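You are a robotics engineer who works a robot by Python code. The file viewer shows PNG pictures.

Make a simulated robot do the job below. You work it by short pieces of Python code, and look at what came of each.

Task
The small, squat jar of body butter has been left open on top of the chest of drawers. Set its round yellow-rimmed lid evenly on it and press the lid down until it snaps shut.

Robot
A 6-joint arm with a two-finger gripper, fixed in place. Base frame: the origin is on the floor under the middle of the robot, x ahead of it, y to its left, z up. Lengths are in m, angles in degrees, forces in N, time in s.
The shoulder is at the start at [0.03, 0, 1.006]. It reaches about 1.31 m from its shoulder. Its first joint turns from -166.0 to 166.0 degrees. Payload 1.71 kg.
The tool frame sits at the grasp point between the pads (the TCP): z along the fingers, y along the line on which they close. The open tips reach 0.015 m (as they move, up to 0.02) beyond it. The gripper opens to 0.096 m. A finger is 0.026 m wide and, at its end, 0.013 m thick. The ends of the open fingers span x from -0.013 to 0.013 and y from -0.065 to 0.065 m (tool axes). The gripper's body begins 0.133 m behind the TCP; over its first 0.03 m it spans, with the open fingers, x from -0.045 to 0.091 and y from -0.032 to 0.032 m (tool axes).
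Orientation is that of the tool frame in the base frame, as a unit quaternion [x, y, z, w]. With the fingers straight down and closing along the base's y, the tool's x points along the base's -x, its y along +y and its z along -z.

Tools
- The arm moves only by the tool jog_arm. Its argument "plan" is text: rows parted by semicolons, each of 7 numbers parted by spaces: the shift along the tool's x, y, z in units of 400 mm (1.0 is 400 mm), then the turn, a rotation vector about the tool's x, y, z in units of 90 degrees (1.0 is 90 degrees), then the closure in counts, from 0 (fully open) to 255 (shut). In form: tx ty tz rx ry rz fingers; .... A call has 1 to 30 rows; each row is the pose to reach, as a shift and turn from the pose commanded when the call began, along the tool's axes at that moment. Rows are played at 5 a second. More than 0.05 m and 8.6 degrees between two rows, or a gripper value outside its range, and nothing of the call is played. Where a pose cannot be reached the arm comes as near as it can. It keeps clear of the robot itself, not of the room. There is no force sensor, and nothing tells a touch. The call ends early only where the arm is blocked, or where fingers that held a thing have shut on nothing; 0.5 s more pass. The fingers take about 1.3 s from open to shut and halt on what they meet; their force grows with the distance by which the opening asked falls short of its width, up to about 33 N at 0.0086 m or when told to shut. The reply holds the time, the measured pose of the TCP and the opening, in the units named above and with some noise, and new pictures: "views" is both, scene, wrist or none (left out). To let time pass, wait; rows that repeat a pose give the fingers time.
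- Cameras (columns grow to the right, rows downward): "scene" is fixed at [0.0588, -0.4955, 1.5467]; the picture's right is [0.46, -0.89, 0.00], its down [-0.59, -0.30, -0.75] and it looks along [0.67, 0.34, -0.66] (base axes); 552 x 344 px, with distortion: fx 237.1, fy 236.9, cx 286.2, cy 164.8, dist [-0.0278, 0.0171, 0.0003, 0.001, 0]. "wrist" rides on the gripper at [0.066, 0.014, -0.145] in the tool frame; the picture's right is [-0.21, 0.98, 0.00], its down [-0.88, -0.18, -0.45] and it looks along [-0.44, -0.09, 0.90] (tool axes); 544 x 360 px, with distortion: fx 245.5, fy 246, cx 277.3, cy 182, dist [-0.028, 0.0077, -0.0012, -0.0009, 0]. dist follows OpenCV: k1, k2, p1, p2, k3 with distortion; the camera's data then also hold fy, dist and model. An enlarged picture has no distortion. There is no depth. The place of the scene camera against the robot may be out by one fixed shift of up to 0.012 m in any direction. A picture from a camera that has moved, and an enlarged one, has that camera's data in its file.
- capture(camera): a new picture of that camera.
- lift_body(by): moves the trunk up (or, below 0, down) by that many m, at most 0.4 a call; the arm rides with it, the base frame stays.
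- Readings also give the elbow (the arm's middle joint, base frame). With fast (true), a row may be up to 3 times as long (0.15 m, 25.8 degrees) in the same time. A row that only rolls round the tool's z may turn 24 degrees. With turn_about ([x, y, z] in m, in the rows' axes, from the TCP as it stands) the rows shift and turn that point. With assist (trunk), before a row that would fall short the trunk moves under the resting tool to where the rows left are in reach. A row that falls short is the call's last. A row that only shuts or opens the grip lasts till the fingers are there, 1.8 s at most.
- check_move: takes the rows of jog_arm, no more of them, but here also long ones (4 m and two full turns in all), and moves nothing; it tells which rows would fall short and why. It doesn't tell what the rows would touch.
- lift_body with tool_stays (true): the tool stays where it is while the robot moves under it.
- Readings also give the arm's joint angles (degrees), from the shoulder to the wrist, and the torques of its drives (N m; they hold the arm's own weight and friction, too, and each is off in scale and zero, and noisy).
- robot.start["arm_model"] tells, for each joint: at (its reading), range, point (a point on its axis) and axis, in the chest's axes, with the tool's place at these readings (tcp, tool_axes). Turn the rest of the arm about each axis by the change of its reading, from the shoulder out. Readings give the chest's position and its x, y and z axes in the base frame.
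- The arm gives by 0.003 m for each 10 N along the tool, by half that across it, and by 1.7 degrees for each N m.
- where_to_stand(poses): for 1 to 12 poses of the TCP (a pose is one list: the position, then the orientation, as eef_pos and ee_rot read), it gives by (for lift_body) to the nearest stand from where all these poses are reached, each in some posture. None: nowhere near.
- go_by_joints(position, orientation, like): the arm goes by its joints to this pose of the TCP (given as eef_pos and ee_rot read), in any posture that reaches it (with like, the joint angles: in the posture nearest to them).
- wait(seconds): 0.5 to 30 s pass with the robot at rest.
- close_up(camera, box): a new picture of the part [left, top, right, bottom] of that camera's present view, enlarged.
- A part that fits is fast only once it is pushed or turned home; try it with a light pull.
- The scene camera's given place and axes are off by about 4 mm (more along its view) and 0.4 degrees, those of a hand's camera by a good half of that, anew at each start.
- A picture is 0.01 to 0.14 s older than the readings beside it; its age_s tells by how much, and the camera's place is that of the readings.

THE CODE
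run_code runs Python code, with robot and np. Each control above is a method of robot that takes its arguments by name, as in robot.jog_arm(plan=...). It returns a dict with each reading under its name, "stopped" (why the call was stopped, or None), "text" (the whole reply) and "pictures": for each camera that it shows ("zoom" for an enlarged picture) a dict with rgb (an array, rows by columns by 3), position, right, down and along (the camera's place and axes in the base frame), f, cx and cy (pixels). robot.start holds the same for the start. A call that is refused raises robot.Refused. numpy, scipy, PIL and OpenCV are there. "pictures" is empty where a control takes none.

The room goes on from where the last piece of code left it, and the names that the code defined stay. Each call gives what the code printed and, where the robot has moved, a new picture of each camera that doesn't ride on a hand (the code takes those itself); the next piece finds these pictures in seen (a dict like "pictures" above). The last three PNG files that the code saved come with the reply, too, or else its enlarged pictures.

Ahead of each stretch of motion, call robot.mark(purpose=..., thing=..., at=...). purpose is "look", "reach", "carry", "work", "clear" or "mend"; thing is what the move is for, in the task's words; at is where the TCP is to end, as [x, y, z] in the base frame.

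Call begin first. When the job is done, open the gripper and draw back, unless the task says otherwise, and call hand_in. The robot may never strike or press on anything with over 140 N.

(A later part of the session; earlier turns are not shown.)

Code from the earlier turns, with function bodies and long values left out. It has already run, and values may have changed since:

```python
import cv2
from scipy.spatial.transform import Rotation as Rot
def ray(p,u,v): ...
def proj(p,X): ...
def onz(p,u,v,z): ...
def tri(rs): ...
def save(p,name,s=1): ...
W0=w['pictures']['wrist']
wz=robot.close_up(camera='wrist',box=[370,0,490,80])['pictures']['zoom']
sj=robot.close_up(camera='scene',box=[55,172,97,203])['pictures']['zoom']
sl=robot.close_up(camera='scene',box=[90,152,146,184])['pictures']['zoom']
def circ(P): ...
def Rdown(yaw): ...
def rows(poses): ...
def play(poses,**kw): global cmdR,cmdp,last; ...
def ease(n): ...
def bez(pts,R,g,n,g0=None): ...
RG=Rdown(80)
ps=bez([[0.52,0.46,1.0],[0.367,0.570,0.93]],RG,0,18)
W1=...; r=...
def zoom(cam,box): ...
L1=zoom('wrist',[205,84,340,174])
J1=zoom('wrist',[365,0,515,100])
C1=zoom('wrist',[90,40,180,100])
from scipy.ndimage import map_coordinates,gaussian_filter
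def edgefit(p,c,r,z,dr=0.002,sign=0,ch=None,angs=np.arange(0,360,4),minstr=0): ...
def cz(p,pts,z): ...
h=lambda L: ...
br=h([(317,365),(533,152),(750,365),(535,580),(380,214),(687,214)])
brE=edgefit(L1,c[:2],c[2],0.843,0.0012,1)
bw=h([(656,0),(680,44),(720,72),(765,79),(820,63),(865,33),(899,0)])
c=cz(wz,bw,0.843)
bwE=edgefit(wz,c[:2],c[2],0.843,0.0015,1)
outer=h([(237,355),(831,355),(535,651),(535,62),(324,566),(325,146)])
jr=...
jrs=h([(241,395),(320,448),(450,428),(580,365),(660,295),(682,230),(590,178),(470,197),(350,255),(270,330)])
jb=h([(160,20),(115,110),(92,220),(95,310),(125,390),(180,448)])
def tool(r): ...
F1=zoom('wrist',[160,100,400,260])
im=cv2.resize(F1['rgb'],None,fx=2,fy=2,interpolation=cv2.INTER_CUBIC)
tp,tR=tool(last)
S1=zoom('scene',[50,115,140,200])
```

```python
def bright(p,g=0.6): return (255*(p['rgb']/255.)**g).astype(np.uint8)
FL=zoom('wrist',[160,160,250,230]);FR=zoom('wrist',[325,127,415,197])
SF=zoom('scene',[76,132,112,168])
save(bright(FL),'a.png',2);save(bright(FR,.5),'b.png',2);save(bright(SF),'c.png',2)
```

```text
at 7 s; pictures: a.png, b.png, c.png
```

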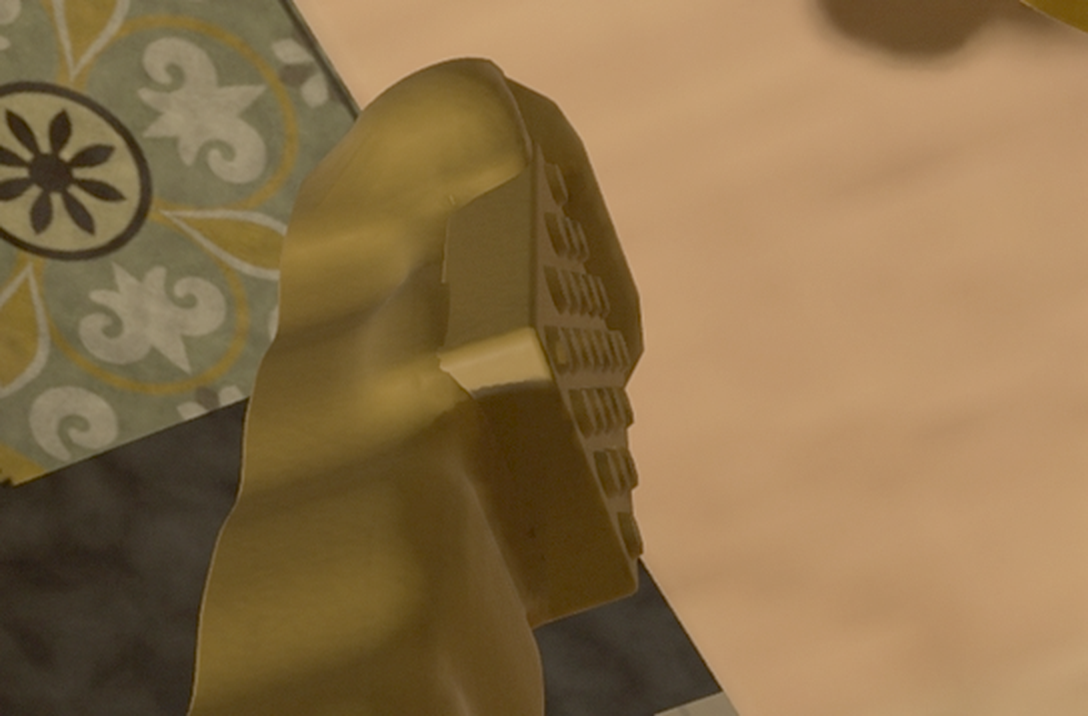

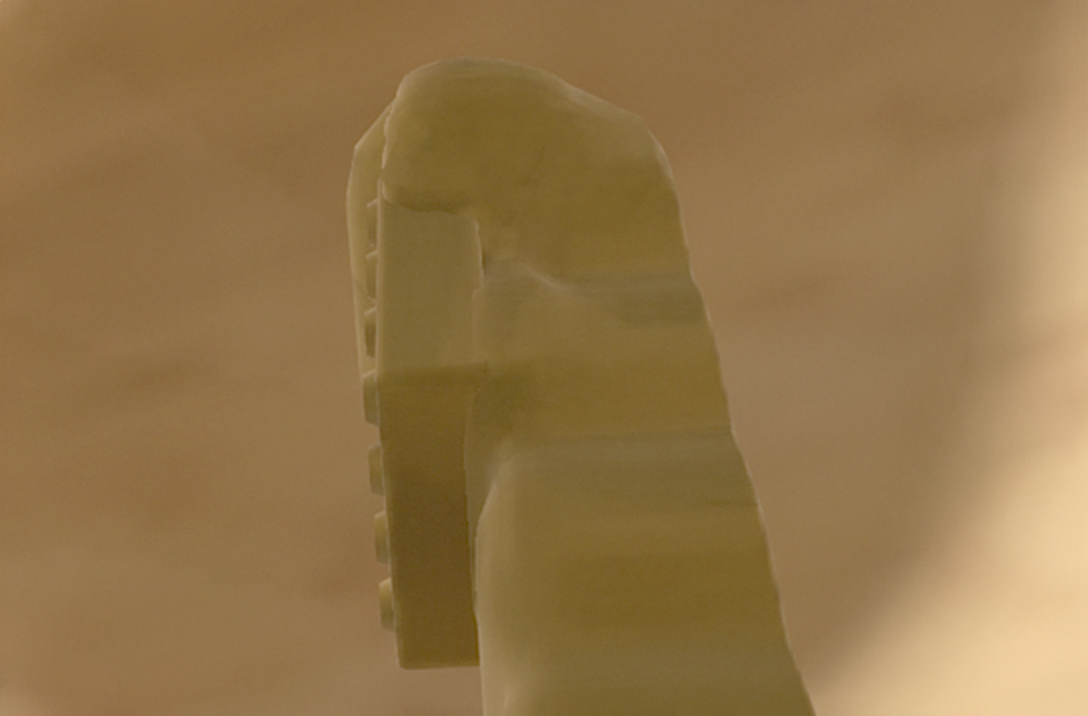

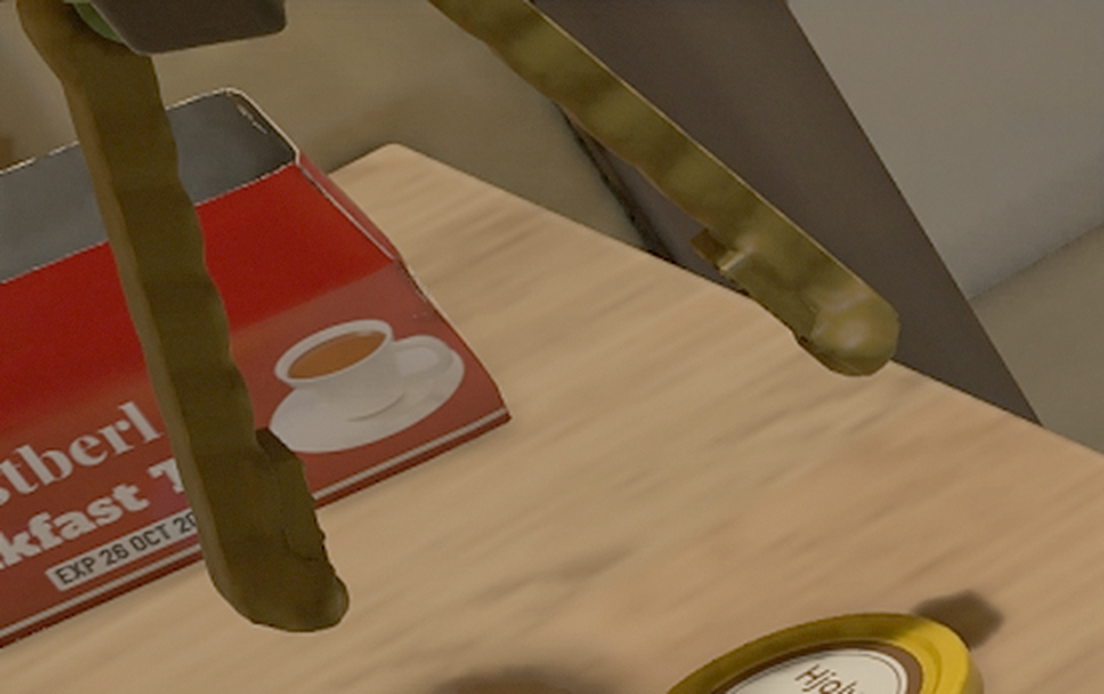

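```python
def ortho(p,x0,x1,y0,y1,z,res):
    xs=np.arange(x0,x1,res);ys=np.arange(y0,y1,res);X,Y=np.meshgrid(xs,ys)
    P=np.c_[X.ravel(),Y.ravel(),np.full(X.size,z)]-p['position']
    a=P@p['along'];x=P@p['right']/a;y=P@p['down']/a
    if 'dist' in p:
        k1,k2,p1,p2,k3=p['dist'];r2=x*x+y*y;k=1+k1*r2+k2*r2*r2
        x,y=x*k+2*p1*x*y+p2*(r2+2*x*x),y*k+p1*(r2+2*y*y)+2*p2*x*y
    u=(x*p['f']+p['cx']).reshape(X.shape).astype(np.float32);v=(y*p.get('fy',p['f'])+p['cy']).reshape(X.shape).astype(np.float32)
    return cv2.remap(p['rgb'],u,v,cv2.INTER_CUBIC)
WF1=zoom('wrist',[0,0,270,230]);SFl=zoom('scene',[160,160,330,280])
print(onz(W1,5,20,0),onz(W1,110,200,0),onz(W1,180,20,0))
box=(0.3,1.4,-0.1,1.0,0,0.002)
O=[ortho(p,*box) for p in (W0,WF1,SFl)]
save(np.hstack(O),'a.png')
WT1=zoom('wrist',[110,0,430,215]);ST=zoom('scene',[78,135,146,190])
box2=(0.25,0.48,0.44,0.70,0.845,0.0005)
T=[ortho(p,*box2) for p in (wz,WT1,sl)]
save(np.hstack(T),'b.png')
```

```text
[ 1.23347571 -0.0049236   0.        ] [1.37729796 0.77792116 0.        ] [0.62486886 0.24526557 0.        ]
at 7 s; pictures: a.png, b.png
```

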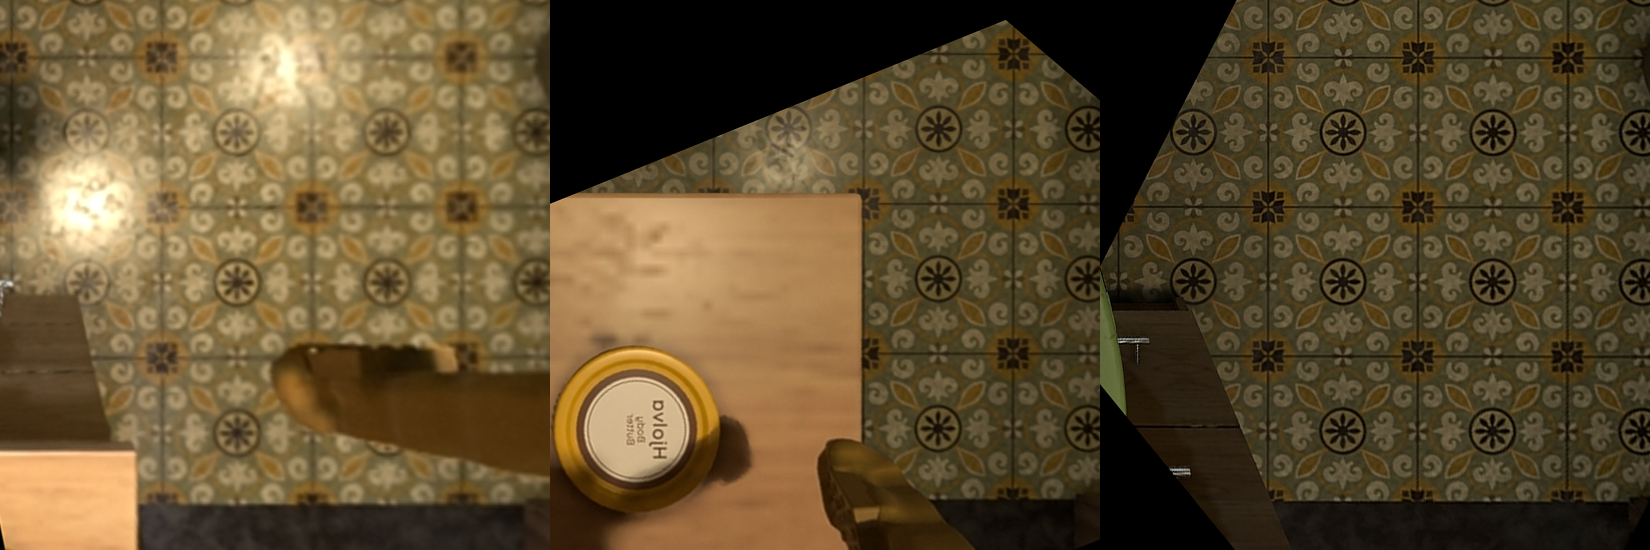

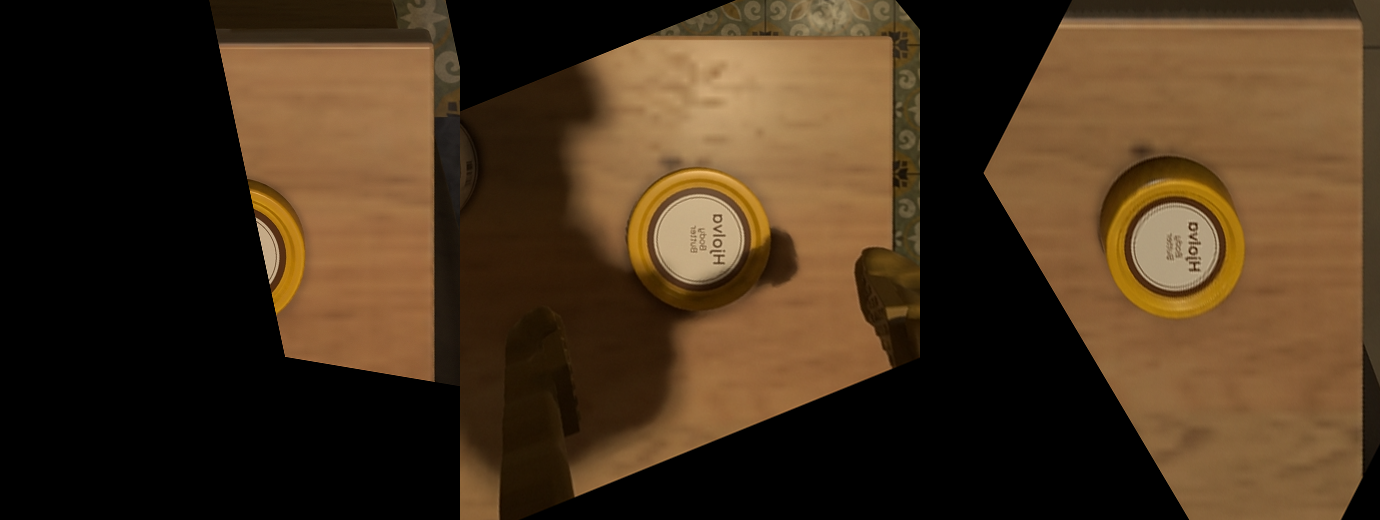

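```python
from scipy.optimize import least_squares
def hp(im):
    g=im.astype(np.float32).mean(2)+5;return (g/gaussian_filter(g,10)).astype(np.float32)
def tmpl(x,y):
    t=hp(ortho(SFl,x-.07,x+.0701,y-.07,y+.0701,0,0.002));return t
def sub(m):
    _,mx,_,(i,j)=cv2.minMaxLoc(m)
    if not(0<i<m.shape[1]-1 and 0<j<m.shape[0]-1): return 0,0,0
    f=lambda a,b,c:0.5*(a-c)/(a-2*b+c)
    return mx,i+f(*m[j,i-1:i+2]),j+f(*m[j-1:j+2,i])
def centred(x,y):
    for _ in range(3):
        t=tmpl(x,y);mx,i,j=sub(cv2.matchTemplate(t,t[::-1,::-1][6:-6,6:-6].copy(),cv2.TM_CCOEFF_NORMED));x+=(i-6)*.001;y+=(j-6)*.001
    return tmpl(x,y)
Tm=[centred(1.086,0.464),centred(0.936,0.314)]
def floorpts(p,thr=0.72):
    out=[]
    for k in (0,1):
        for a in range(-3,5):
            for b in range(-7,3):
                gi,gj=a-.5*k,b-.5*k;x,y=1.078+.3*gi,0.462+.3*gj
                if (np.array([x,y,0])-p['position'])@p['along']<0.2: continue
                o=ortho(p,x-.1,x+.1001,y-.1,y+.1001,0,0.002)
                if (o[15:-15,15:-15].sum(2)==0).mean()>0.02: continue
                mx,i,j=sub(cv2.matchTemplate(hp(o),Tm[k],cv2.TM_CCOEFF_NORMED))
                if mx>thr: out.append((gi,gj,np.array([x+(i-15)*.002,y+(j-15)*.002,0])))
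    return out
SF2=zoom('scene',[250,200,460,340])
unit=lambda v:v/np.linalg.norm(v,axis=-1,keepdims=True)
def dirs(p,pts): return np.array([ray(p,u,v)[1] for u,v in pts])
views={'s':sl,'w0':W0,'w1':W1}
FP={'s':floorpts(SFl)+floorpts(SF2),'w0':floorpts(W0),'w1':floorpts(WF1)}
print({k:len(v) for k,v in FP.items()})
bs=h([(201,405),(260,443),(340,427),(420,382),(457,325),(400,294),(320,308),(240,350)]);c=cz(sl,bs,0.845);bsE=edgefit(sl,c[:2],c[2],0.845,0.002,1)
def ringE(p,br,zz=0.85):
    c=cz(p,br,zz);return edgefit(p,c[:2],c[2]*0.867,zz,0.0015,-1)
circs=[('s','brown',dirs(sl,bsE)),('w0','brown',dirs(wz,bwE)),('w1','brown',dirs(L1,brE)),
       ('s','white',dirs(sl,ringE(sl,bsE))),('w0','white',dirs(wz,ringE(wz,bwE))),('w1','white',dirs(L1,ringE(L1,brE))),
       ('s','rim',dirs(sj,jrs)),('w1','rim',dirs(J1,jr))]
# wood grain matches
def grain(pa,pb,z,thr=0.6):
    out=[]
    f=lambda im:(lambda g:(gaussian_filter(g,1.5)/gaussian_filter(g,10)).astype(np.float32))(im.astype(float).mean(2)+3)
    for x in np.arange(0.27,0.445,0.02):
        for y in np.arange(0.485,0.69,0.02):
            if np.hypot(x-.369,y-.56)<0.068: continue
            a=ortho(pa,x-.02,x+.02001,y-.02,y+.02001,z,.0005);b=ortho(pb,x-.034,x+.03401,y-.034,y+.03401,z,.0005)
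            if (a.sum(2)==0).any() or (b.sum(2)==0).mean()>.05: continue
            mx,i,j=sub(cv2.matchTemplate(f(b),f(a),cv2.TM_CCOEFF_NORMED))
            if mx>thr: out.append((x,y,(i-28)*.0005,(j-28)*.0005,mx))
    return np.array(out)
np.set_printoptions(suppress=True,precision=5)
G0=grain(WT1,wz,0.842);GS=grain(WT1,sl,0.84);print(G0);print(GS)
```

```text
{'s': 48, 'w0': 26, 'w1': 7}
[[ 0.41     0.485   -0.00116  0.00689  0.61826]
 [ 0.43     0.485   -0.00065  0.00671  0.67474]
 [ 0.43     0.505   -0.00094  0.00679  0.79471]
 [ 0.43     0.525   -0.00149  0.00669  0.9015 ]]
[[ 0.39     0.625    0.00714 -0.00074  0.65855]
 [ 0.41     0.485    0.00667  0.00221  0.71004]
 [ 0.43     0.485    0.00662  0.00212  0.77815]
 [ 0.43     0.505    0.00674  0.00198  0.80886]
 [ 0.43     0.525    0.00653  0.00132  0.90282]
 [ 0.43     0.605    0.00601 -0.00025  0.94867]]
at 7 s; pictures: 071_zoom.png
```

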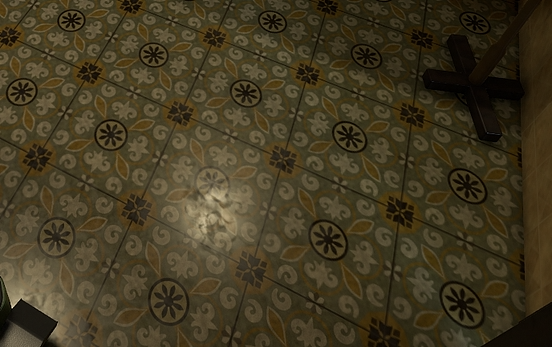

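```python
toolR={'w0':Rot.from_quat(robot.start['ee_rot']),'w1':Rot.from_quat(last['ee_rot'])}
pairs=[]
for G,k,zz in ((G0,'w0',0.842),(GS,'s',0.84)):
    for x,y,dx,dy,m_ in G:
        pairs.append(('w1',unit(np.array([x,y,zz])-views['w1']['position']),k,unit(np.array([x+dx,y+dy,zz])-views[k]['position'])))
def BA(extra=None,more={},sp=0.0005,sr=0.08,show=True):
    init=dict(wt=[0,0,0],wr=[0,0,0],st=[0,0,0],sr=[0,0,0],grid=[1.078,.462,.3,0],lid=[.369,.56,.85],lr=[.0255,.022],jar=[.224,.524,.885,.0327],zt=[.84])
    for k in toolR: init['e'+k]=[0]*6
    init.update(more)
    keys=list(init);idx=np.cumsum([0]+[len(init[k]) for k in keys])
    un=lambda x:{k:x[idx[i]:idx[i+1]] for i,k in enumerate(keys)}
    def res(x):
        q=un(x);r=[q['wt']/.0025,q['wr']/.25,q['st']/.007,q['sr']/.4]
        for k in toolR: r+=[q['e'+k][:3]/sp,q['e'+k][3:]/sr]
        for k,L in FP.items():
            g=q['grid'];ij=np.array([(a,b) for a,b,_ in L])*g[2];c,s=np.cos(g[3]),np.sin(g[3])
            P=hit(q,k,unit(np.array([X for _,_,X in L])-views[k]['position']),0)
            r.append(((P[:,:2]-g[:2]-ij@np.array([[c,s],[-s,c]]))/.001).ravel())
        for k,n,D in circs:
            c,rad,sg={'brown':(q['lid'],q['lr'][0],.0005),'white':(q['lid'],q['lr'][1],.0005),'rim':(q['jar'][:3],q['jar'][3],.0006 if k=='s' else .0003)}[n]
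            r.append((np.linalg.norm(hit(q,k,D,c[2])-c,axis=1)-rad)/sg)
        for a,da,b,db in pairs: r.append((hit(q,a,da,q['zt'][0])-hit(q,b,db,q['zt'][0]))[0,:2]/.0005)
        if extra: r+=extra(q)
        return np.concatenate(r)
    s=least_squares(res,np.concatenate([np.array(init[k],float) for k in keys]),loss='soft_l1',f_scale=2,x_scale='jac')
    sd=un(np.sqrt(np.diag(np.linalg.inv(s.jac.T@s.jac))));q=un(s.x)
    if show:
        print('cost',s.cost,len(s.fun))
        for k in keys: print(k,q[k],'+-',sd[k])
    return q
def cam(q,k):
    if k=='s': return views[k]['position']+q['st'],Rot.from_rotvec(q['sr'],degrees=True)
    return views[k]['position']+toolR[k].apply(q['wt'])+q['e'+k][:3],Rot.from_rotvec(toolR[k].apply(q['wr'])+q['e'+k][3:],degrees=True)
def hit(q,k,D,z):
    o,R=cam(q,k);D=R.apply(np.atleast_2d(D));return o+D*((z-o[2])/D[:,2])[:,None]
q=BA()
```

```text
cost 24.592080520341476 640
wt [-0.00362 -0.00174  0.00276] +- [0.00078 0.00085 0.00245]
wr [ 0.07399 -0.04418 -0.07242] +- [0.06581 0.06671 0.19505]
st [-0.00546 -0.00768  0.00378] +- [0.00304 0.00243 0.00332]
sr [0.1211  0.14905 0.01666] +- [0.02687 0.03274 0.1965 ]
grid [1.0768  0.46089 0.29972 0.00113] +- [0.00192 0.00306 0.00062 0.00343]
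lid [0.37111 0.56203 0.84696] +- [0.001   0.00088 0.00208]
lr [0.02554 0.02215] +- [0.00007 0.00007]
jar [0.22989 0.52702 0.88807 0.03176] +- [0.00093 0.00075 0.00219 0.00013]
zt [0.83949] +- [0.00207]
ew0 [ 0.00001 -0.00007  0.00002 -0.04621 -0.01994  0.0363 ] +- [0.0005  0.0005  0.00047 0.0625  0.06235 0.06263]
ew1 [ 0.00001  0.00011 -0.00012 -0.00853  0.04039 -0.02829] +- [0.0005  0.0005  0.00047 0.0629  0.06203 0.06277]
at 7 s; pictures: none, as the robot has not moved
```

```python
tp1,tR1=tool(last)
D1=lambda p,u,v:ray(p,u/2-.25,v/2-.25)[1]
fo=[('w1',D1(FL,537,335),'pad',1,-1),('w1',D1(FR,381,372),'pad',1,1),('w1',D1(FL,638,589),'pad',-1,-1),('w1',D1(FR,399,668),'pad',-1,1),
    ('s',D1(SF,720,266),'pad',1,-1),('s',D1(SF,691,241),'pad',-1,-1),('s',D1(SF,303,462),'pad',1,1),('s',D1(SF,268,427),'pad',-1,1),
    ('w1',D1(FL,585,155),'nail',1,-1),('w1',D1(FL,637,290),'nail',-1,-1),('w1',D1(FR,347,205),'nail',1,1)]
def exf(q):
    r=[]
    for k,d,n,sx,sy in fo:
        o,R=cam(q,k);X=tp1+q['ew1'][:3]+tR1.apply(q[n]*[sx,sy,1])
        r.append(np.cross(X-o,R.apply(d))/(.0005 if k=='s' else .0002))
    r.append([(q['nail'][2]-.015)/.001])
    return r
MORE=dict(pad=[.013,.045,-.012],nail=[.007,.052,.015])
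q=BA(exf,MORE);print(np.concatenate(exf(q)).round(1))
```

```text
cost 40.42501882679187 674
wt [-0.00383  0.00037  0.00701] +- [0.00032 0.00018 0.00128]
wr [ 0.07937 -0.03403 -0.01683] +- [0.06745 0.06506 0.11125]
st [-0.00583 -0.00412 -0.00148] +- [0.00188 0.00216 0.00192]
sr [ 0.12748  0.16003 -0.0027 ] +- [0.02618 0.03167 0.10387]
grid [1.07288 0.46098 0.29869 0.00074] +- [0.00124 0.0015  0.00037 0.00179]
lid [0.37018 0.56289 0.84352] +- [0.00075 0.00051 0.00115]
lr [0.02548 0.0221 ] +- [0.00006 0.00006]
jar [0.22922 0.52816 0.88449 0.03169] +- [0.00084 0.00062 0.00123 0.00012]
zt [0.8361] +- [0.00115]
ew0 [-0.00105 -0.00044 -0.00015 -0.06545  0.00585  0.06568] +- [0.00071 0.0005  0.00045 0.06456 0.0615  0.06629]
ew1 [ 0.00114  0.00047  0.00014  0.01862  0.05305 -0.06319] +- [0.00074 0.00051 0.00044 0.06228 0.06388 0.066  ]
pad [ 0.00868  0.04143 -0.01889] +- [0.00014 0.00019 0.00108]
nail [0.00538 0.0485  0.01438] +- [0.00015 0.00029 0.00101]
[ 1.3 -0.6  0.4 -1.9  0.7  0.7  0.1  0.1  0.1 -0.4 -0.3 -0.2  2.  -0.6
  0.1 -0.2 -0.3 -0.7 -1.4 -0.  -0.7  0.1 -0.4 -0.7  1.1 -0.7  0.3  0.1
  0.2  0.1 -1.1 -0.   0.2 -0.6]
at 7 s; pictures: none, as the robot has not moved
```

```python
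def corr(p,k,qq=None):
    o,R=cam(qq or q,k);n=dict(p);n['position']=o
    for a in ('right','down','along'): n[a]=R.apply(p[a])
    return n
outs=[]
for bx in ([82,155,94,167],[102,143,114,155]):
    P=zoom('scene',bx);Pc=corr(P,'s');im=cv2.resize(bright(P),None,fx=2,fy=2,interpolation=cv2.INTER_CUBIC)
    for sy in (-1,1):
        uv=proj(Pc,tp1+q['ew1'][:3]+tR1.apply([q['pad']*[1,sy,1],q['pad']*[-1,sy,1],q['nail']*[-1,sy,1],q['nail']*[1,sy,1]]))
        cv2.polylines(im,[np.int32(uv*2+.5)],True,(0,255,255),1)
    outs.append(im);print(P['f'])
save(outs[0],'a.png');save(outs[1],'b.png')
for i in range(4): print(robot.capture(camera='wrist')['pictures']['wrist']['position'])
```

```text
3604.3
3604.3
[0.341  0.5049 1.0768]
[0.341  0.5049 1.0768]
[0.341  0.5049 1.0768]
[0.341  0.5049 1.0768]
at 7 s; pictures: a.png, b.png
```

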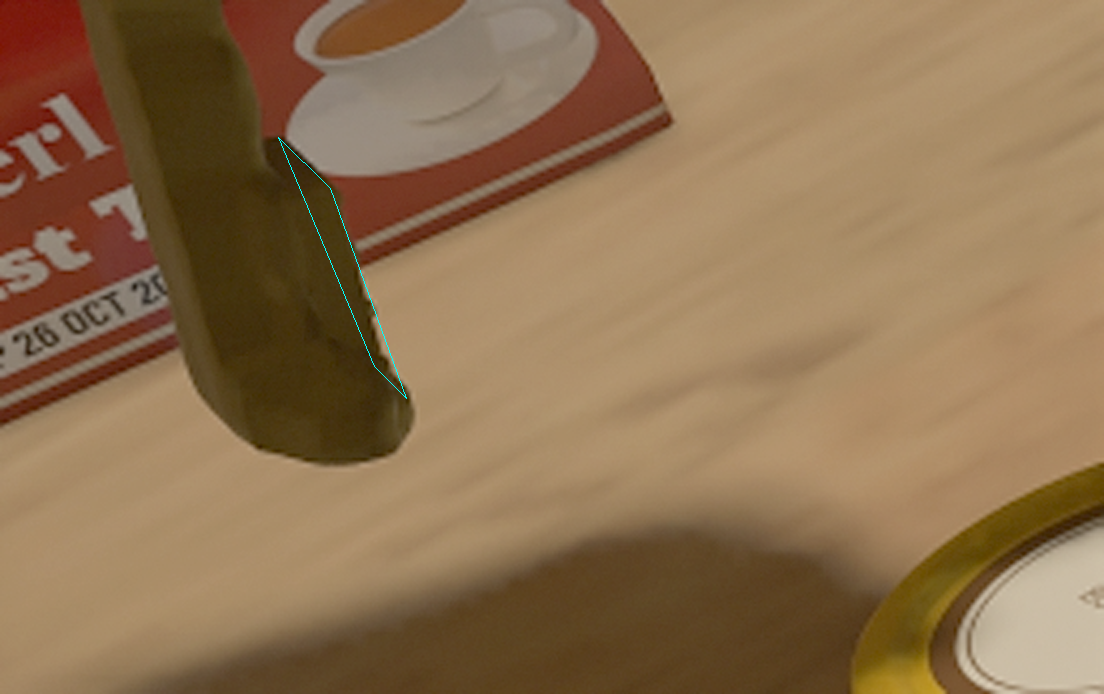

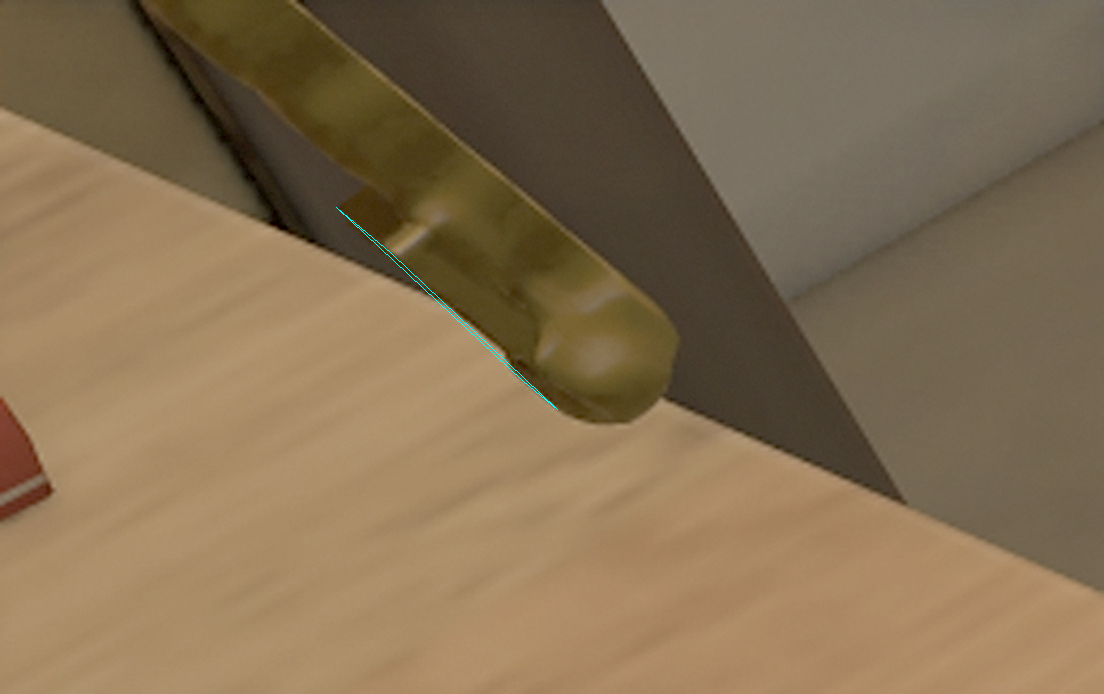

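```python
def exf(q):
    r=[]
    for k,d,n,sx,sy in fo:
        o,R=cam(q,k);X=tp1+q['ew1'][:3]+tR1.apply(q[n]*[sx,sy,1])
        r.append(np.cross(X-o,R.apply(d))/(.0005 if k=='s' else .0002))
    r.append([(q['nail'][2]-.0115)/.0015])
    return r
q=BA(exf,MORE)
cmdp,cmdR=tool(last)
tgt=[0.3700,0.5625,0.8585]
robot.mark(purpose='reach',thing='round yellow-rimmed lid',at=tgt)
r=play(bez([[0.370,0.5625,0.90],tgt],RG,22,9,g0=0),views='wrist');W2=r['pictures']['wrist'];r2=r
L2=zoom('wrist',[170,100,390,245]);save(bright(L2,.8),'a.png',2)
S2=zoom('scene',[88,152,128,184]);save(bright(S2),'b.png',2)
```

```text
cost 39.00115967824348 674
wt [-0.0038   0.00032  0.00389] +- [0.00032 0.00018 0.00147]
wr [ 0.0714  -0.04844 -0.02423] +- [0.06809 0.06539 0.11078]
st [-0.00633 -0.00585  0.00265] +- [0.00188 0.00219 0.00215]
sr [ 0.12263  0.16853 -0.00287] +- [0.02625 0.03179 0.10349]
grid [1.07474 0.46152 0.29943 0.00077] +- [0.00131 0.00151 0.00041 0.00179]
lid [0.37018 0.5631  0.84619] +- [0.00073 0.00053 0.00132]
lr [0.02552 0.02214] +- [0.00006 0.00006]
jar [0.22901 0.52827 0.88727 0.03175] +- [0.00083 0.00063 0.0014  0.00012]
zt [0.83875] +- [0.00131]
ew0 [-0.00101 -0.0005  -0.00015 -0.06984  0.01148  0.06245] +- [0.00069 0.00052 0.00045 0.06526 0.06174 0.0656 ]
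ew1 [ 0.0011   0.00054  0.00007  0.02655  0.05646 -0.05907] +- [0.00072 0.00053 0.00044 0.0627  0.0645  0.0653 ]
pad [ 0.00868  0.04144 -0.022  ] +- [0.00014 0.00019 0.00133]
nail [0.00539 0.04846 0.01113] +- [0.00015 0.00028 0.0013 ]
time: 9.4
eef_pos: [0.3716, 0.5609, 0.8589]
ee_rot: [-0.644, 0.765, -0.001, -0.002]
opening: 0.0879
joint angles: [-60.1, 41.1, 0.0, 151.3, -0.9, 89.7, -20.1]
joint torques: [0.2, -33.87, 1.23, -9.5, 0.23, 0.1, 0.04]
elbow: [0.1948, 0.2865, 1.5176]
joints allow a turn about the tool's z of: [190.0, -150.0]
trunk travel left (down, up): [-0.313, 0.077]
chest position: [0.0174, -0.0009, 1.1427]
chest axes: [[0.9999, -0.0001, -0.0156], [0.0001, 1.0, -0.0002], [0.0156, 0.0002, 0.9999]]
stopped None cmd [0.37   0.5625 0.8585] err [ 0.0016 -0.0016  0.0004] [-0.2351   0.10191  0.18336]
at 9 s; pictures: scene, a.png, b.png
```

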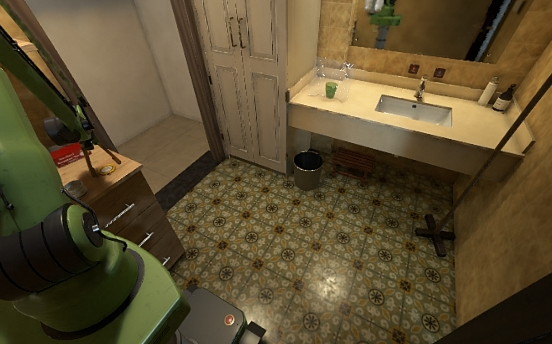

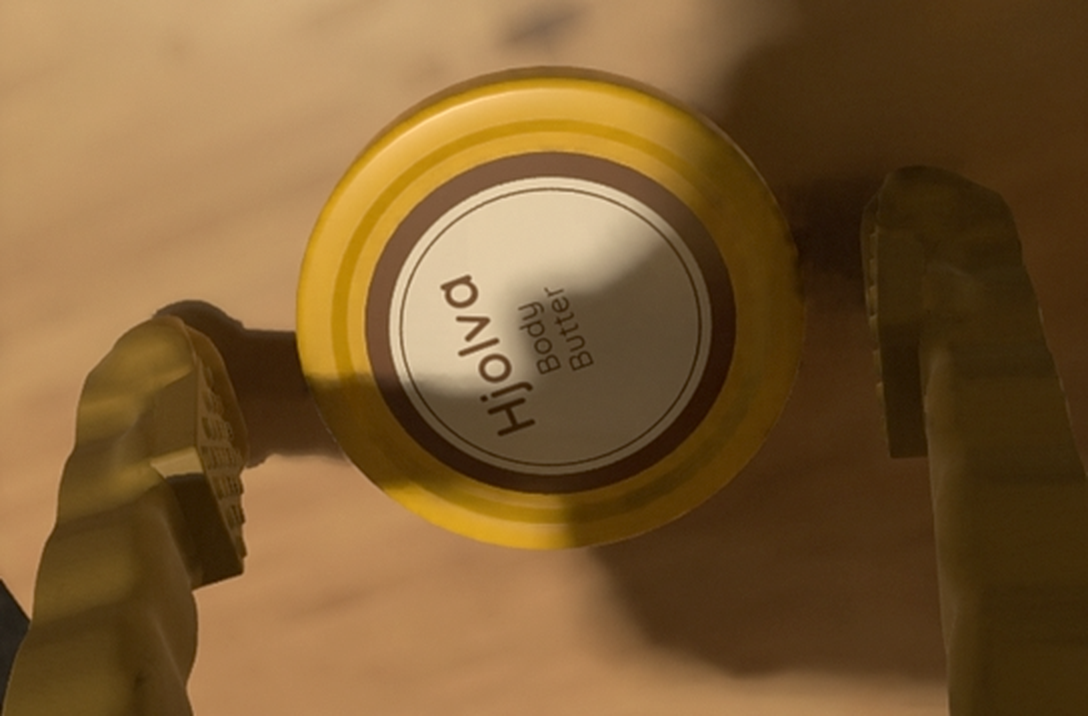

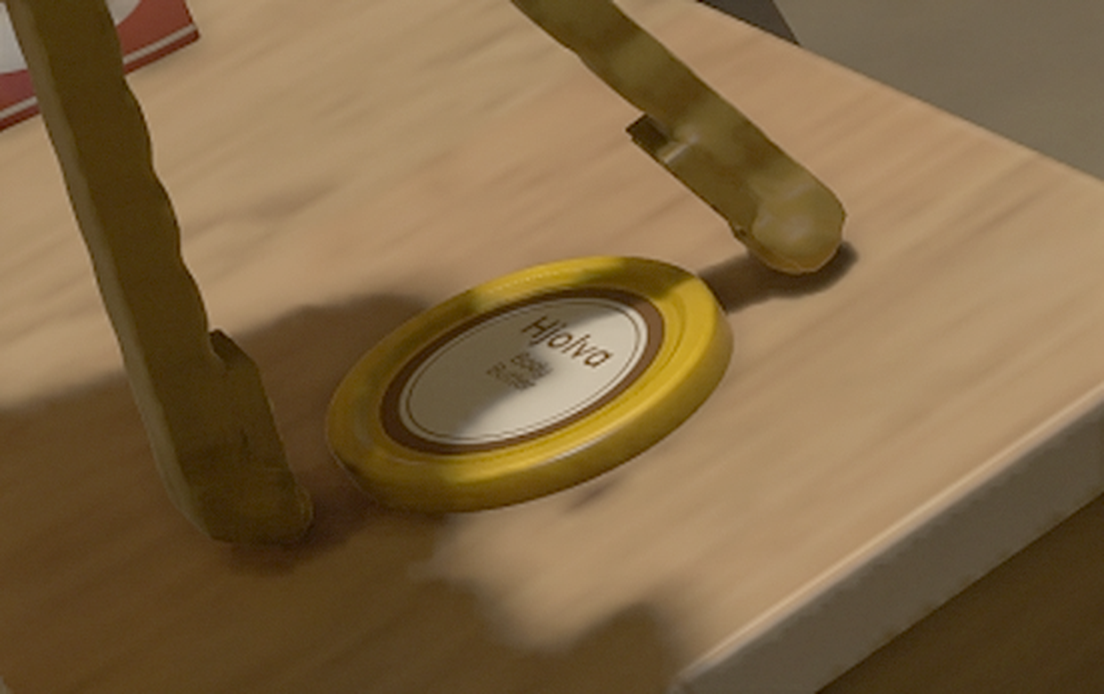

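```python
views['w2']=W2;tp2,toolR['w2']=tool(r2)
b2=h([(366,322),(551,152),(736,322),(551,493),(420,201),(681,442)]);c=cz(L2,b2,0.85);b2E=edgefit(L2,c[:2],c[2],0.85,0.0012,1)
circs+=[('w2','brown',dirs(L2,b2E)),('w2','white',dirs(L2,ringE(L2,b2E)))]
q=BA(exf,MORE)
print('lid in tool',toolR['w2'].inv().apply(q['lid']-tp2-q['ew2'][:3]))
print(cz(corr(L2,'w2'),b2E,q['lid'][2]))
save(W2,'a.png',2)
# lid outer radius / heights
for zz in (0.838,0.84,0.842,0.844,0.846): print(zz,cz(corr(L1,'w1'),outer,zz))
P=corr(sl,'s')
for zz in (0.837,0.838,0.839,0.84): print(zz,[np.linalg.norm(onz(P,u,v,zz)[:2]-q['lid'][:2]).round(4) for u,v in h([(175,470),(240,496),(320,487),(400,460),(470,415),(517,350)])])
```

```text
cost 42.79935332050948 860
wt [-0.00361  0.0003   0.00351] +- [0.00031 0.00018 0.00144]
wr [ 0.07541 -0.02872 -0.0231 ] +- [0.06591 0.0657  0.11046]
st [-0.0068  -0.00544  0.00313] +- [0.00199 0.00213 0.00214]
sr [0.12677 0.1756  0.00593] +- [0.02622 0.03142 0.10236]
grid [1.07419 0.46245 0.2995  0.00088] +- [0.00119 0.00148 0.00041 0.00177]
lid [0.36949 0.56373 0.84664] +- [0.00043 0.00051 0.0013 ]
lr [0.02554 0.02215] +- [0.00006 0.00005]
jar [0.22828 0.52884 0.88776 0.03176] +- [0.00055 0.00062 0.00138 0.00012]
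zt [0.83918] +- [0.0013]
ew0 [-0.00137 -0.00018  0.00006 -0.04616  0.00065  0.07432] +- [0.00069 0.00046 0.00044 0.06249 0.06198 0.0662 ]
ew1 [ 0.00047  0.00126  0.00021  0.06315  0.06668 -0.04982] +- [0.00041 0.00053 0.00038 0.06388 0.06227 0.06486]
ew2 [ 0.00046 -0.00072 -0.00035 -0.05091 -0.02662 -0.01711] +- [0.00042 0.00051 0.0004  0.08159 0.07807 0.08023]
pad [ 0.00869  0.04151 -0.02217] +- [0.00014 0.00019 0.00131]
nail [0.0054  0.04857 0.01109] +- [0.00015 0.00028 0.00129]
lid in tool [-0.00311  0.00313  0.0119 ]
[0.36948 0.56373 0.02555 0.00003]
0.838 [0.37051 0.56587 0.03636 0.00011]
0.84 [0.37027 0.56539 0.03605 0.00011]
0.842 [0.37002 0.56491 0.03574 0.00011]
0.844 [0.36978 0.56444 0.03543 0.00011]
0.846 [0.36954 0.56396 0.03512 0.00011]
0.837 [np.float64(0.0355), np.float64(0.0331), np.float64(0.0313), np.float64(0.0312), np.float64(0.0314), np.float64(0.0337)]
0.838 [np.float64(0.0353), np.float64(0.0339), np.float64(0.0326), np.float64(0.0327), np.float64(0.0327), np.float64(0.0342)]
0.839 [np.float64(0.0353), np.float64(0.0348), np.float64(0.034), np.float64(0.0342), np.float64(0.034), np.float64(0.0347)]
0.84 [np.float64(0.0353), np.float64(0.0357), np.float64(0.0354), np.float64(0.0357), np.float64(0.0353), np.float64(0.0353)]
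at 9 s; pictures: a.png
```

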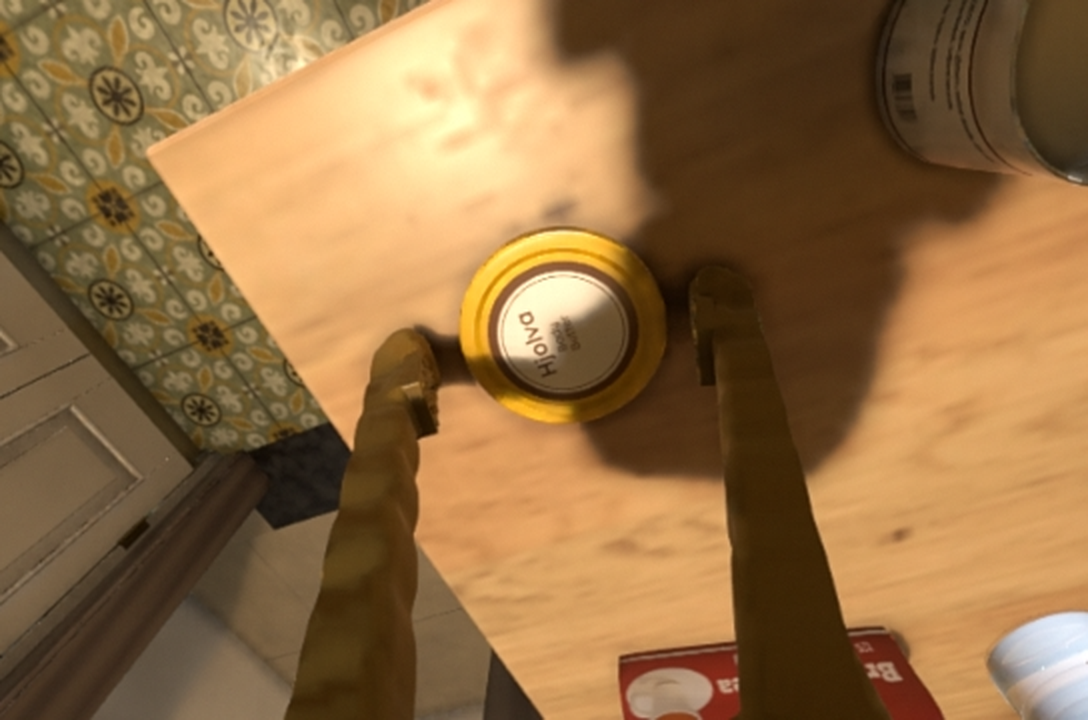

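```python
for p,rr in ((W0,robot.start),(W1,dict(eef_pos=tp1,ee_rot=tR1.as_quat())),(W2,r2),(L2,r2)):
    a,b=tool(rr);print(b.inv().apply(p['position']-a),b.inv().apply(p['along']),b.inv().apply(p['right']))
P=corr(L2,'w2');Ri=toolR['w2'].inv()
for (u,v),zz in [((197,446),-.0212),((243,572),-.0212),((890,457),-.0212),((213,345),.012),((246,430),.012),((862,220),.012),((551,322),.0119)]:
    o,d=ray(P,u/2-.25,v/2-.25);o=Ri.apply(o-tp2-q['ew2'][:3]);d=Ri.apply(d);print(o+d*(zz-o[2])/d[2])
```

```text
[ 0.06622  0.01407 -0.14497] [-0.43537 -0.09033  0.89573] [-0.20634  0.97851 -0.00161]
[ 0.06853  0.01139 -0.14519] [-0.43515 -0.08981  0.89581] [-0.20277  0.97924 -0.00028]
[ 0.06506  0.01417 -0.1446 ] [-0.43729 -0.0933   0.89451] [-0.20429  0.97896  0.00224]
[ 0.06506  0.01417 -0.1446 ] [-0.43729 -0.0933   0.89451] [-0.20429  0.97896  0.00224]
[ 0.00546 -0.03629 -0.0212 ]
[-0.01202 -0.03647 -0.0212 ]
[-0.01181  0.04043 -0.0212 ]
[ 0.00471 -0.04297  0.012  ]
[-0.00898 -0.04258  0.012  ]
[0.00454 0.04663 0.012  ]
[-0.00137  0.00365  0.0119 ]
at 9 s; pictures: none, as the robot has not moved
```

```python
def camR(p): return Rot.from_matrix(np.stack([p['right'],p['down'],p['along']],1))
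reads={'w0':tool(robot.start),'w1':(tp1,tR1),'w2':tool(r2)}
MR=Rot.concatenate([reads[k][1].inv()*camR(views[k]) for k in reads]).mean();MT=np.array([.066,.014,-.145])
def ttool(q,k):
    R=camR(views[k])*MR.inv();p=views[k]['position']-R.apply(MT)
    return p+q['e'+k][:3],Rot.from_rotvec(q['e'+k][3:],degrees=True)*R
def cam(q,k):
    if k=='s': return views[k]['position']+q['st'],Rot.from_rotvec(q['sr'],degrees=True)
    p,R=ttool(q,k)
    return p+R.apply(MT+q['wt']),R*Rot.from_rotvec(q['wr'],degrees=True)*MR*camR(views[k]).inv()
fo2=[(*f,'w1') for f in fo]+[('w2',D1(L2,197,446),'pad2',1,-1,'w2'),('w2',D1(L2,243,572),'pad2',-1,-1,'w2'),('w2',D1(L2,890,457),'pad2',-1,1,'w2'),
   ('s',D1(S2,626,130),'pad2',-1,-1,'w2'),('s',D1(S2,660,161),'pad2',1,-1,'w2'),('s',D1(S2,222,330),'pad2',-1,1,'w2'),('s',D1(S2,259,367),'pad2',1,1,'w2')]
def exf(q):
    r=[]
    for k,d,n,sx,sy,at in fo2:
        o,R=cam(q,k);p,Rt=ttool(q,at);X=p+Rt.apply(q[n]*[sx,sy,1])
        r.append(np.cross(X-o,R.apply(d))/(.0005 if k=='s' else .0002))
    r.append([(q['nail'][2]-.0115)/.0015,(q['pad2'][2]-q['pad'][2]-.0008)/.0004])
    for k,(p,R) in reads.items():
        a,b=ttool(q,k);r+=[(a-p)/.0012,(b*R.inv()).as_rotvec(degrees=True)/.15]
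    return r
MORE['pad2']=[.0087,.038,-.021]
q=BA(exf,MORE,sp=.0012,sr=.15)
for k in reads: a,b=ttool(q,k);print(k,a,reads[k][0],(b*RG.inv()).as_rotvec(degrees=True))
a,b=ttool(q,'w2');print('lid in tool',b.inv().apply(q['lid']-a))
```

```text
cost 36.30854786493315 900
wt [-0.00148 -0.00188  0.0042 ] +- [0.00029 0.00025 0.00147]
wr [ 0.03012 -0.03256  0.15071] +- [0.07272 0.07777 0.09064]
st [-0.00966 -0.00577  0.00226] +- [0.00199 0.00218 0.0022 ]
sr [ 0.11839  0.15484 -0.18798] +- [0.0263  0.03272 0.1038 ]
grid [ 1.07477  0.45802  0.29939 -0.00243] +- [0.00126 0.0016  0.00042 0.0018 ]
lid [0.37027 0.56152 0.84618] +- [0.00057 0.0006  0.00134]
lr [0.0255  0.02212] +- [0.00006 0.00006]
jar [0.22915 0.5271  0.88721 0.03171] +- [0.00068 0.0007  0.00142 0.00012]
zt [0.83871] +- [0.00133]
ew0 [ 0.00034 -0.0003   0.00006 -0.09435 -0.03006  0.0553 ] +- [0.00064 0.00068 0.00068 0.07222 0.07626 0.07502]
ew1 [-0.00067  0.00187  0.00017  0.01286 -0.00127 -0.02904] +- [0.00056 0.00061 0.00056 0.07776 0.07142 0.07722]
ew2 [-0.00047 -0.00049 -0.00039 -0.02842  0.05258  0.00561] +- [0.00056 0.0006  0.00057 0.10365 0.10432 0.10507]
pad [ 0.00868  0.04135 -0.02183] +- [0.00013 0.00017 0.00132]
nail [0.00529 0.04835 0.01122] +- [0.00014 0.00025 0.00129]
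pad2 [ 0.00872  0.03834 -0.02085] +- [0.00014 0.00017 0.00132]
w0 [0.47453 0.26271 1.15517] [0.4745 0.2628 1.1552] [ -0.06654   0.10044 -80.17076]
w1 [0.36572 0.56952 0.93207] [0.3645 0.5707 0.9318] [ 0.12119  0.02962 -0.22795]
w2 [0.3715  0.56152 0.85824] [0.3716 0.5609 0.8589] [-0.20309 -0.0002   0.19875]
lid in tool [0.00017 0.00122 0.01206]
at 9 s; pictures: none, as the robot has not moved
```

```python
tgt=cmdp+[-0.001,0,-0.0008]
robot.mark(purpose='reach',thing='round yellow-rimmed lid',at=list(tgt))
r=play([(tgt,RG,50),(tgt,RG,70),(tgt,RG,85),(tgt,RG,85)],views='wrist');W3=r['pictures']['wrist'];r3=r
L3=zoom('wrist',[170,100,390,245]);save(bright(L3,.8),'a.png',2)
S3=zoom('scene',[88,152,128,184]);save(bright(S3),'b.png',2)
```

```text
time: 10.7
eef_pos: [0.3693, 0.5607, 0.8579]
ee_rot: [-0.644, 0.765, 0.0, -0.002]
opening: 0.071
joint angles: [-60.2, 41.1, 0.0, 151.4, -0.8, 89.7, -20.0]
joint torques: [0.2, -32.98, 1.11, -9.08, 0.31, 0.1, 0.0]
elbow: [0.1926, 0.2861, 1.5202]
joints allow a turn about the tool's z of: [190.0, -150.0]
trunk travel left (down, up): [-0.313, 0.077]
chest position: [0.0174, -0.001, 1.1427]
chest axes: [[0.9999, -0.0001, -0.0156], [0.0001, 1.0, -0.0002], [0.0156, 0.0002, 0.9999]]
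stopped None cmd [0.369  0.5625 0.8577] err [ 0.0003 -0.0018  0.0002] [-0.14732  0.17557  0.18336]
at 11 s; pictures: scene, a.png, b.png
```

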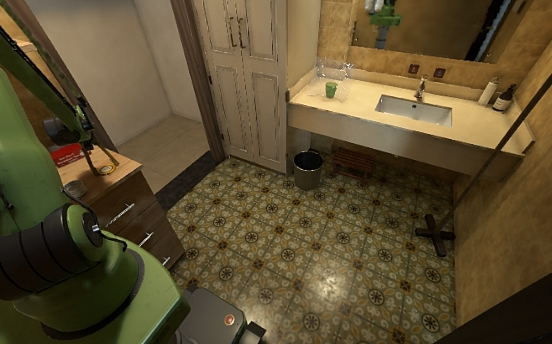

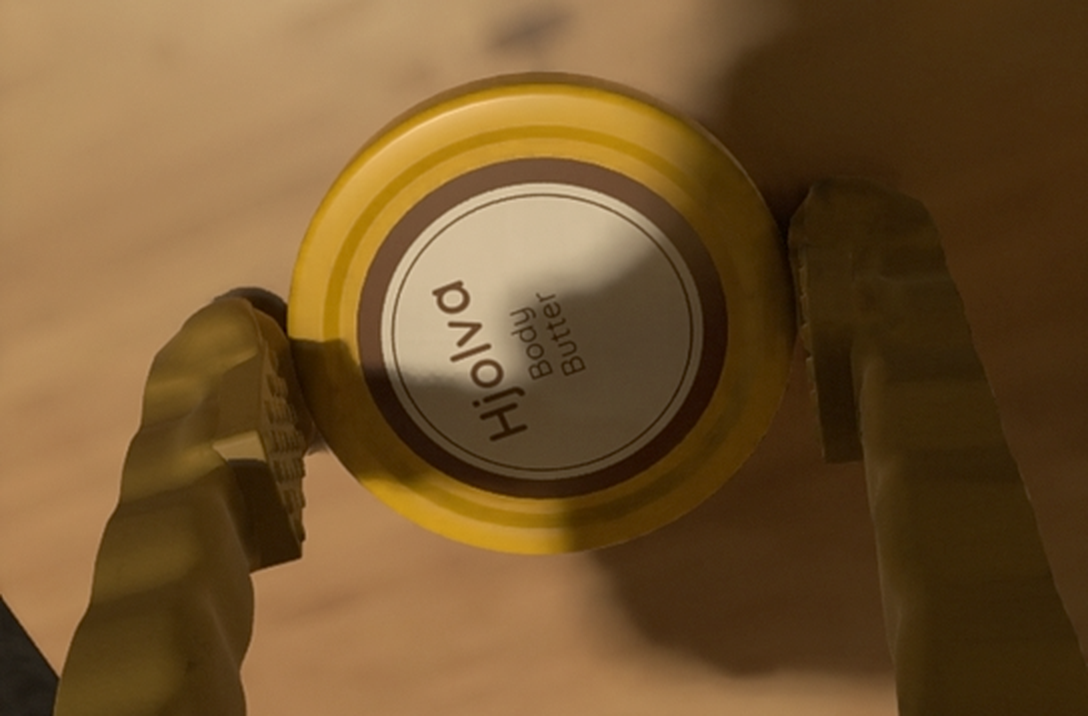

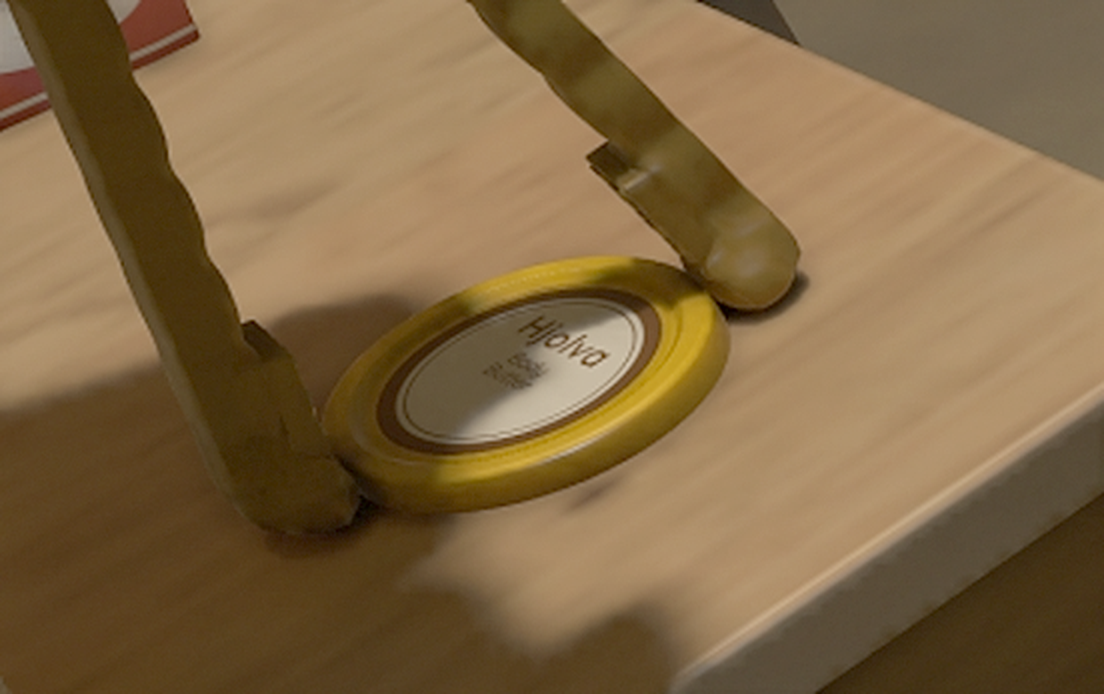

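```python
tgt=[0.2282,0.5283,0.945]
ps=bez([[0.369,0.5625,0.95],[0.29,0.542,0.96],tgt],RG,85,14)
c=robot.check_move(plan=rows(ps));print(c['text'])
if 'every row' in c['text']:
    robot.mark(purpose='carry',thing='round yellow-rimmed lid',at=tgt)
    r=play(ps,views='wrist');W4=r['pictures']['wrist'];r4=r
    L4=zoom('wrist',[170,80,390,225]);save(bright(L4,.6),'a.png',2)
    J4=zoom('wrist',[225,80,325,146]);save(bright(J4,.6),'c.png',2)
    S4=zoom('scene',[40,150,110,205]);save(bright(S4),'b.png',2)
```

```text
every row is in reach
time: 13.9
eef_pos: [0.2311, 0.5257, 0.9436]
ee_rot: [-0.644, 0.765, 0.0, -0.002]
opening: 0.071
joint angles: [-71.1, 25.8, 0.0, 148.5, -0.9, 89.8, -9.1]
joint torques: [0.65, -25.39, 1.27, -10.09, 0.39, 0.09, -0.04]
elbow: [0.1017, 0.2065, 1.5953]
joints allow a turn about the tool's z of: [180.0, -160.0]
trunk travel left (down, up): [-0.313, 0.077]
chest position: [0.0173, -0.0011, 1.1427]
chest axes: [[0.9999, 0.0, -0.0156], [0.0, 1.0, -0.0001], [0.0156, 0.0001, 0.9999]]
stopped None cmd [0.2282 0.5283 0.945 ] err [ 0.0029 -0.0026 -0.0014] [-0.14732  0.17557  0.18336]
at 14 s; pictures: scene, a.png, c.png, b.png
```

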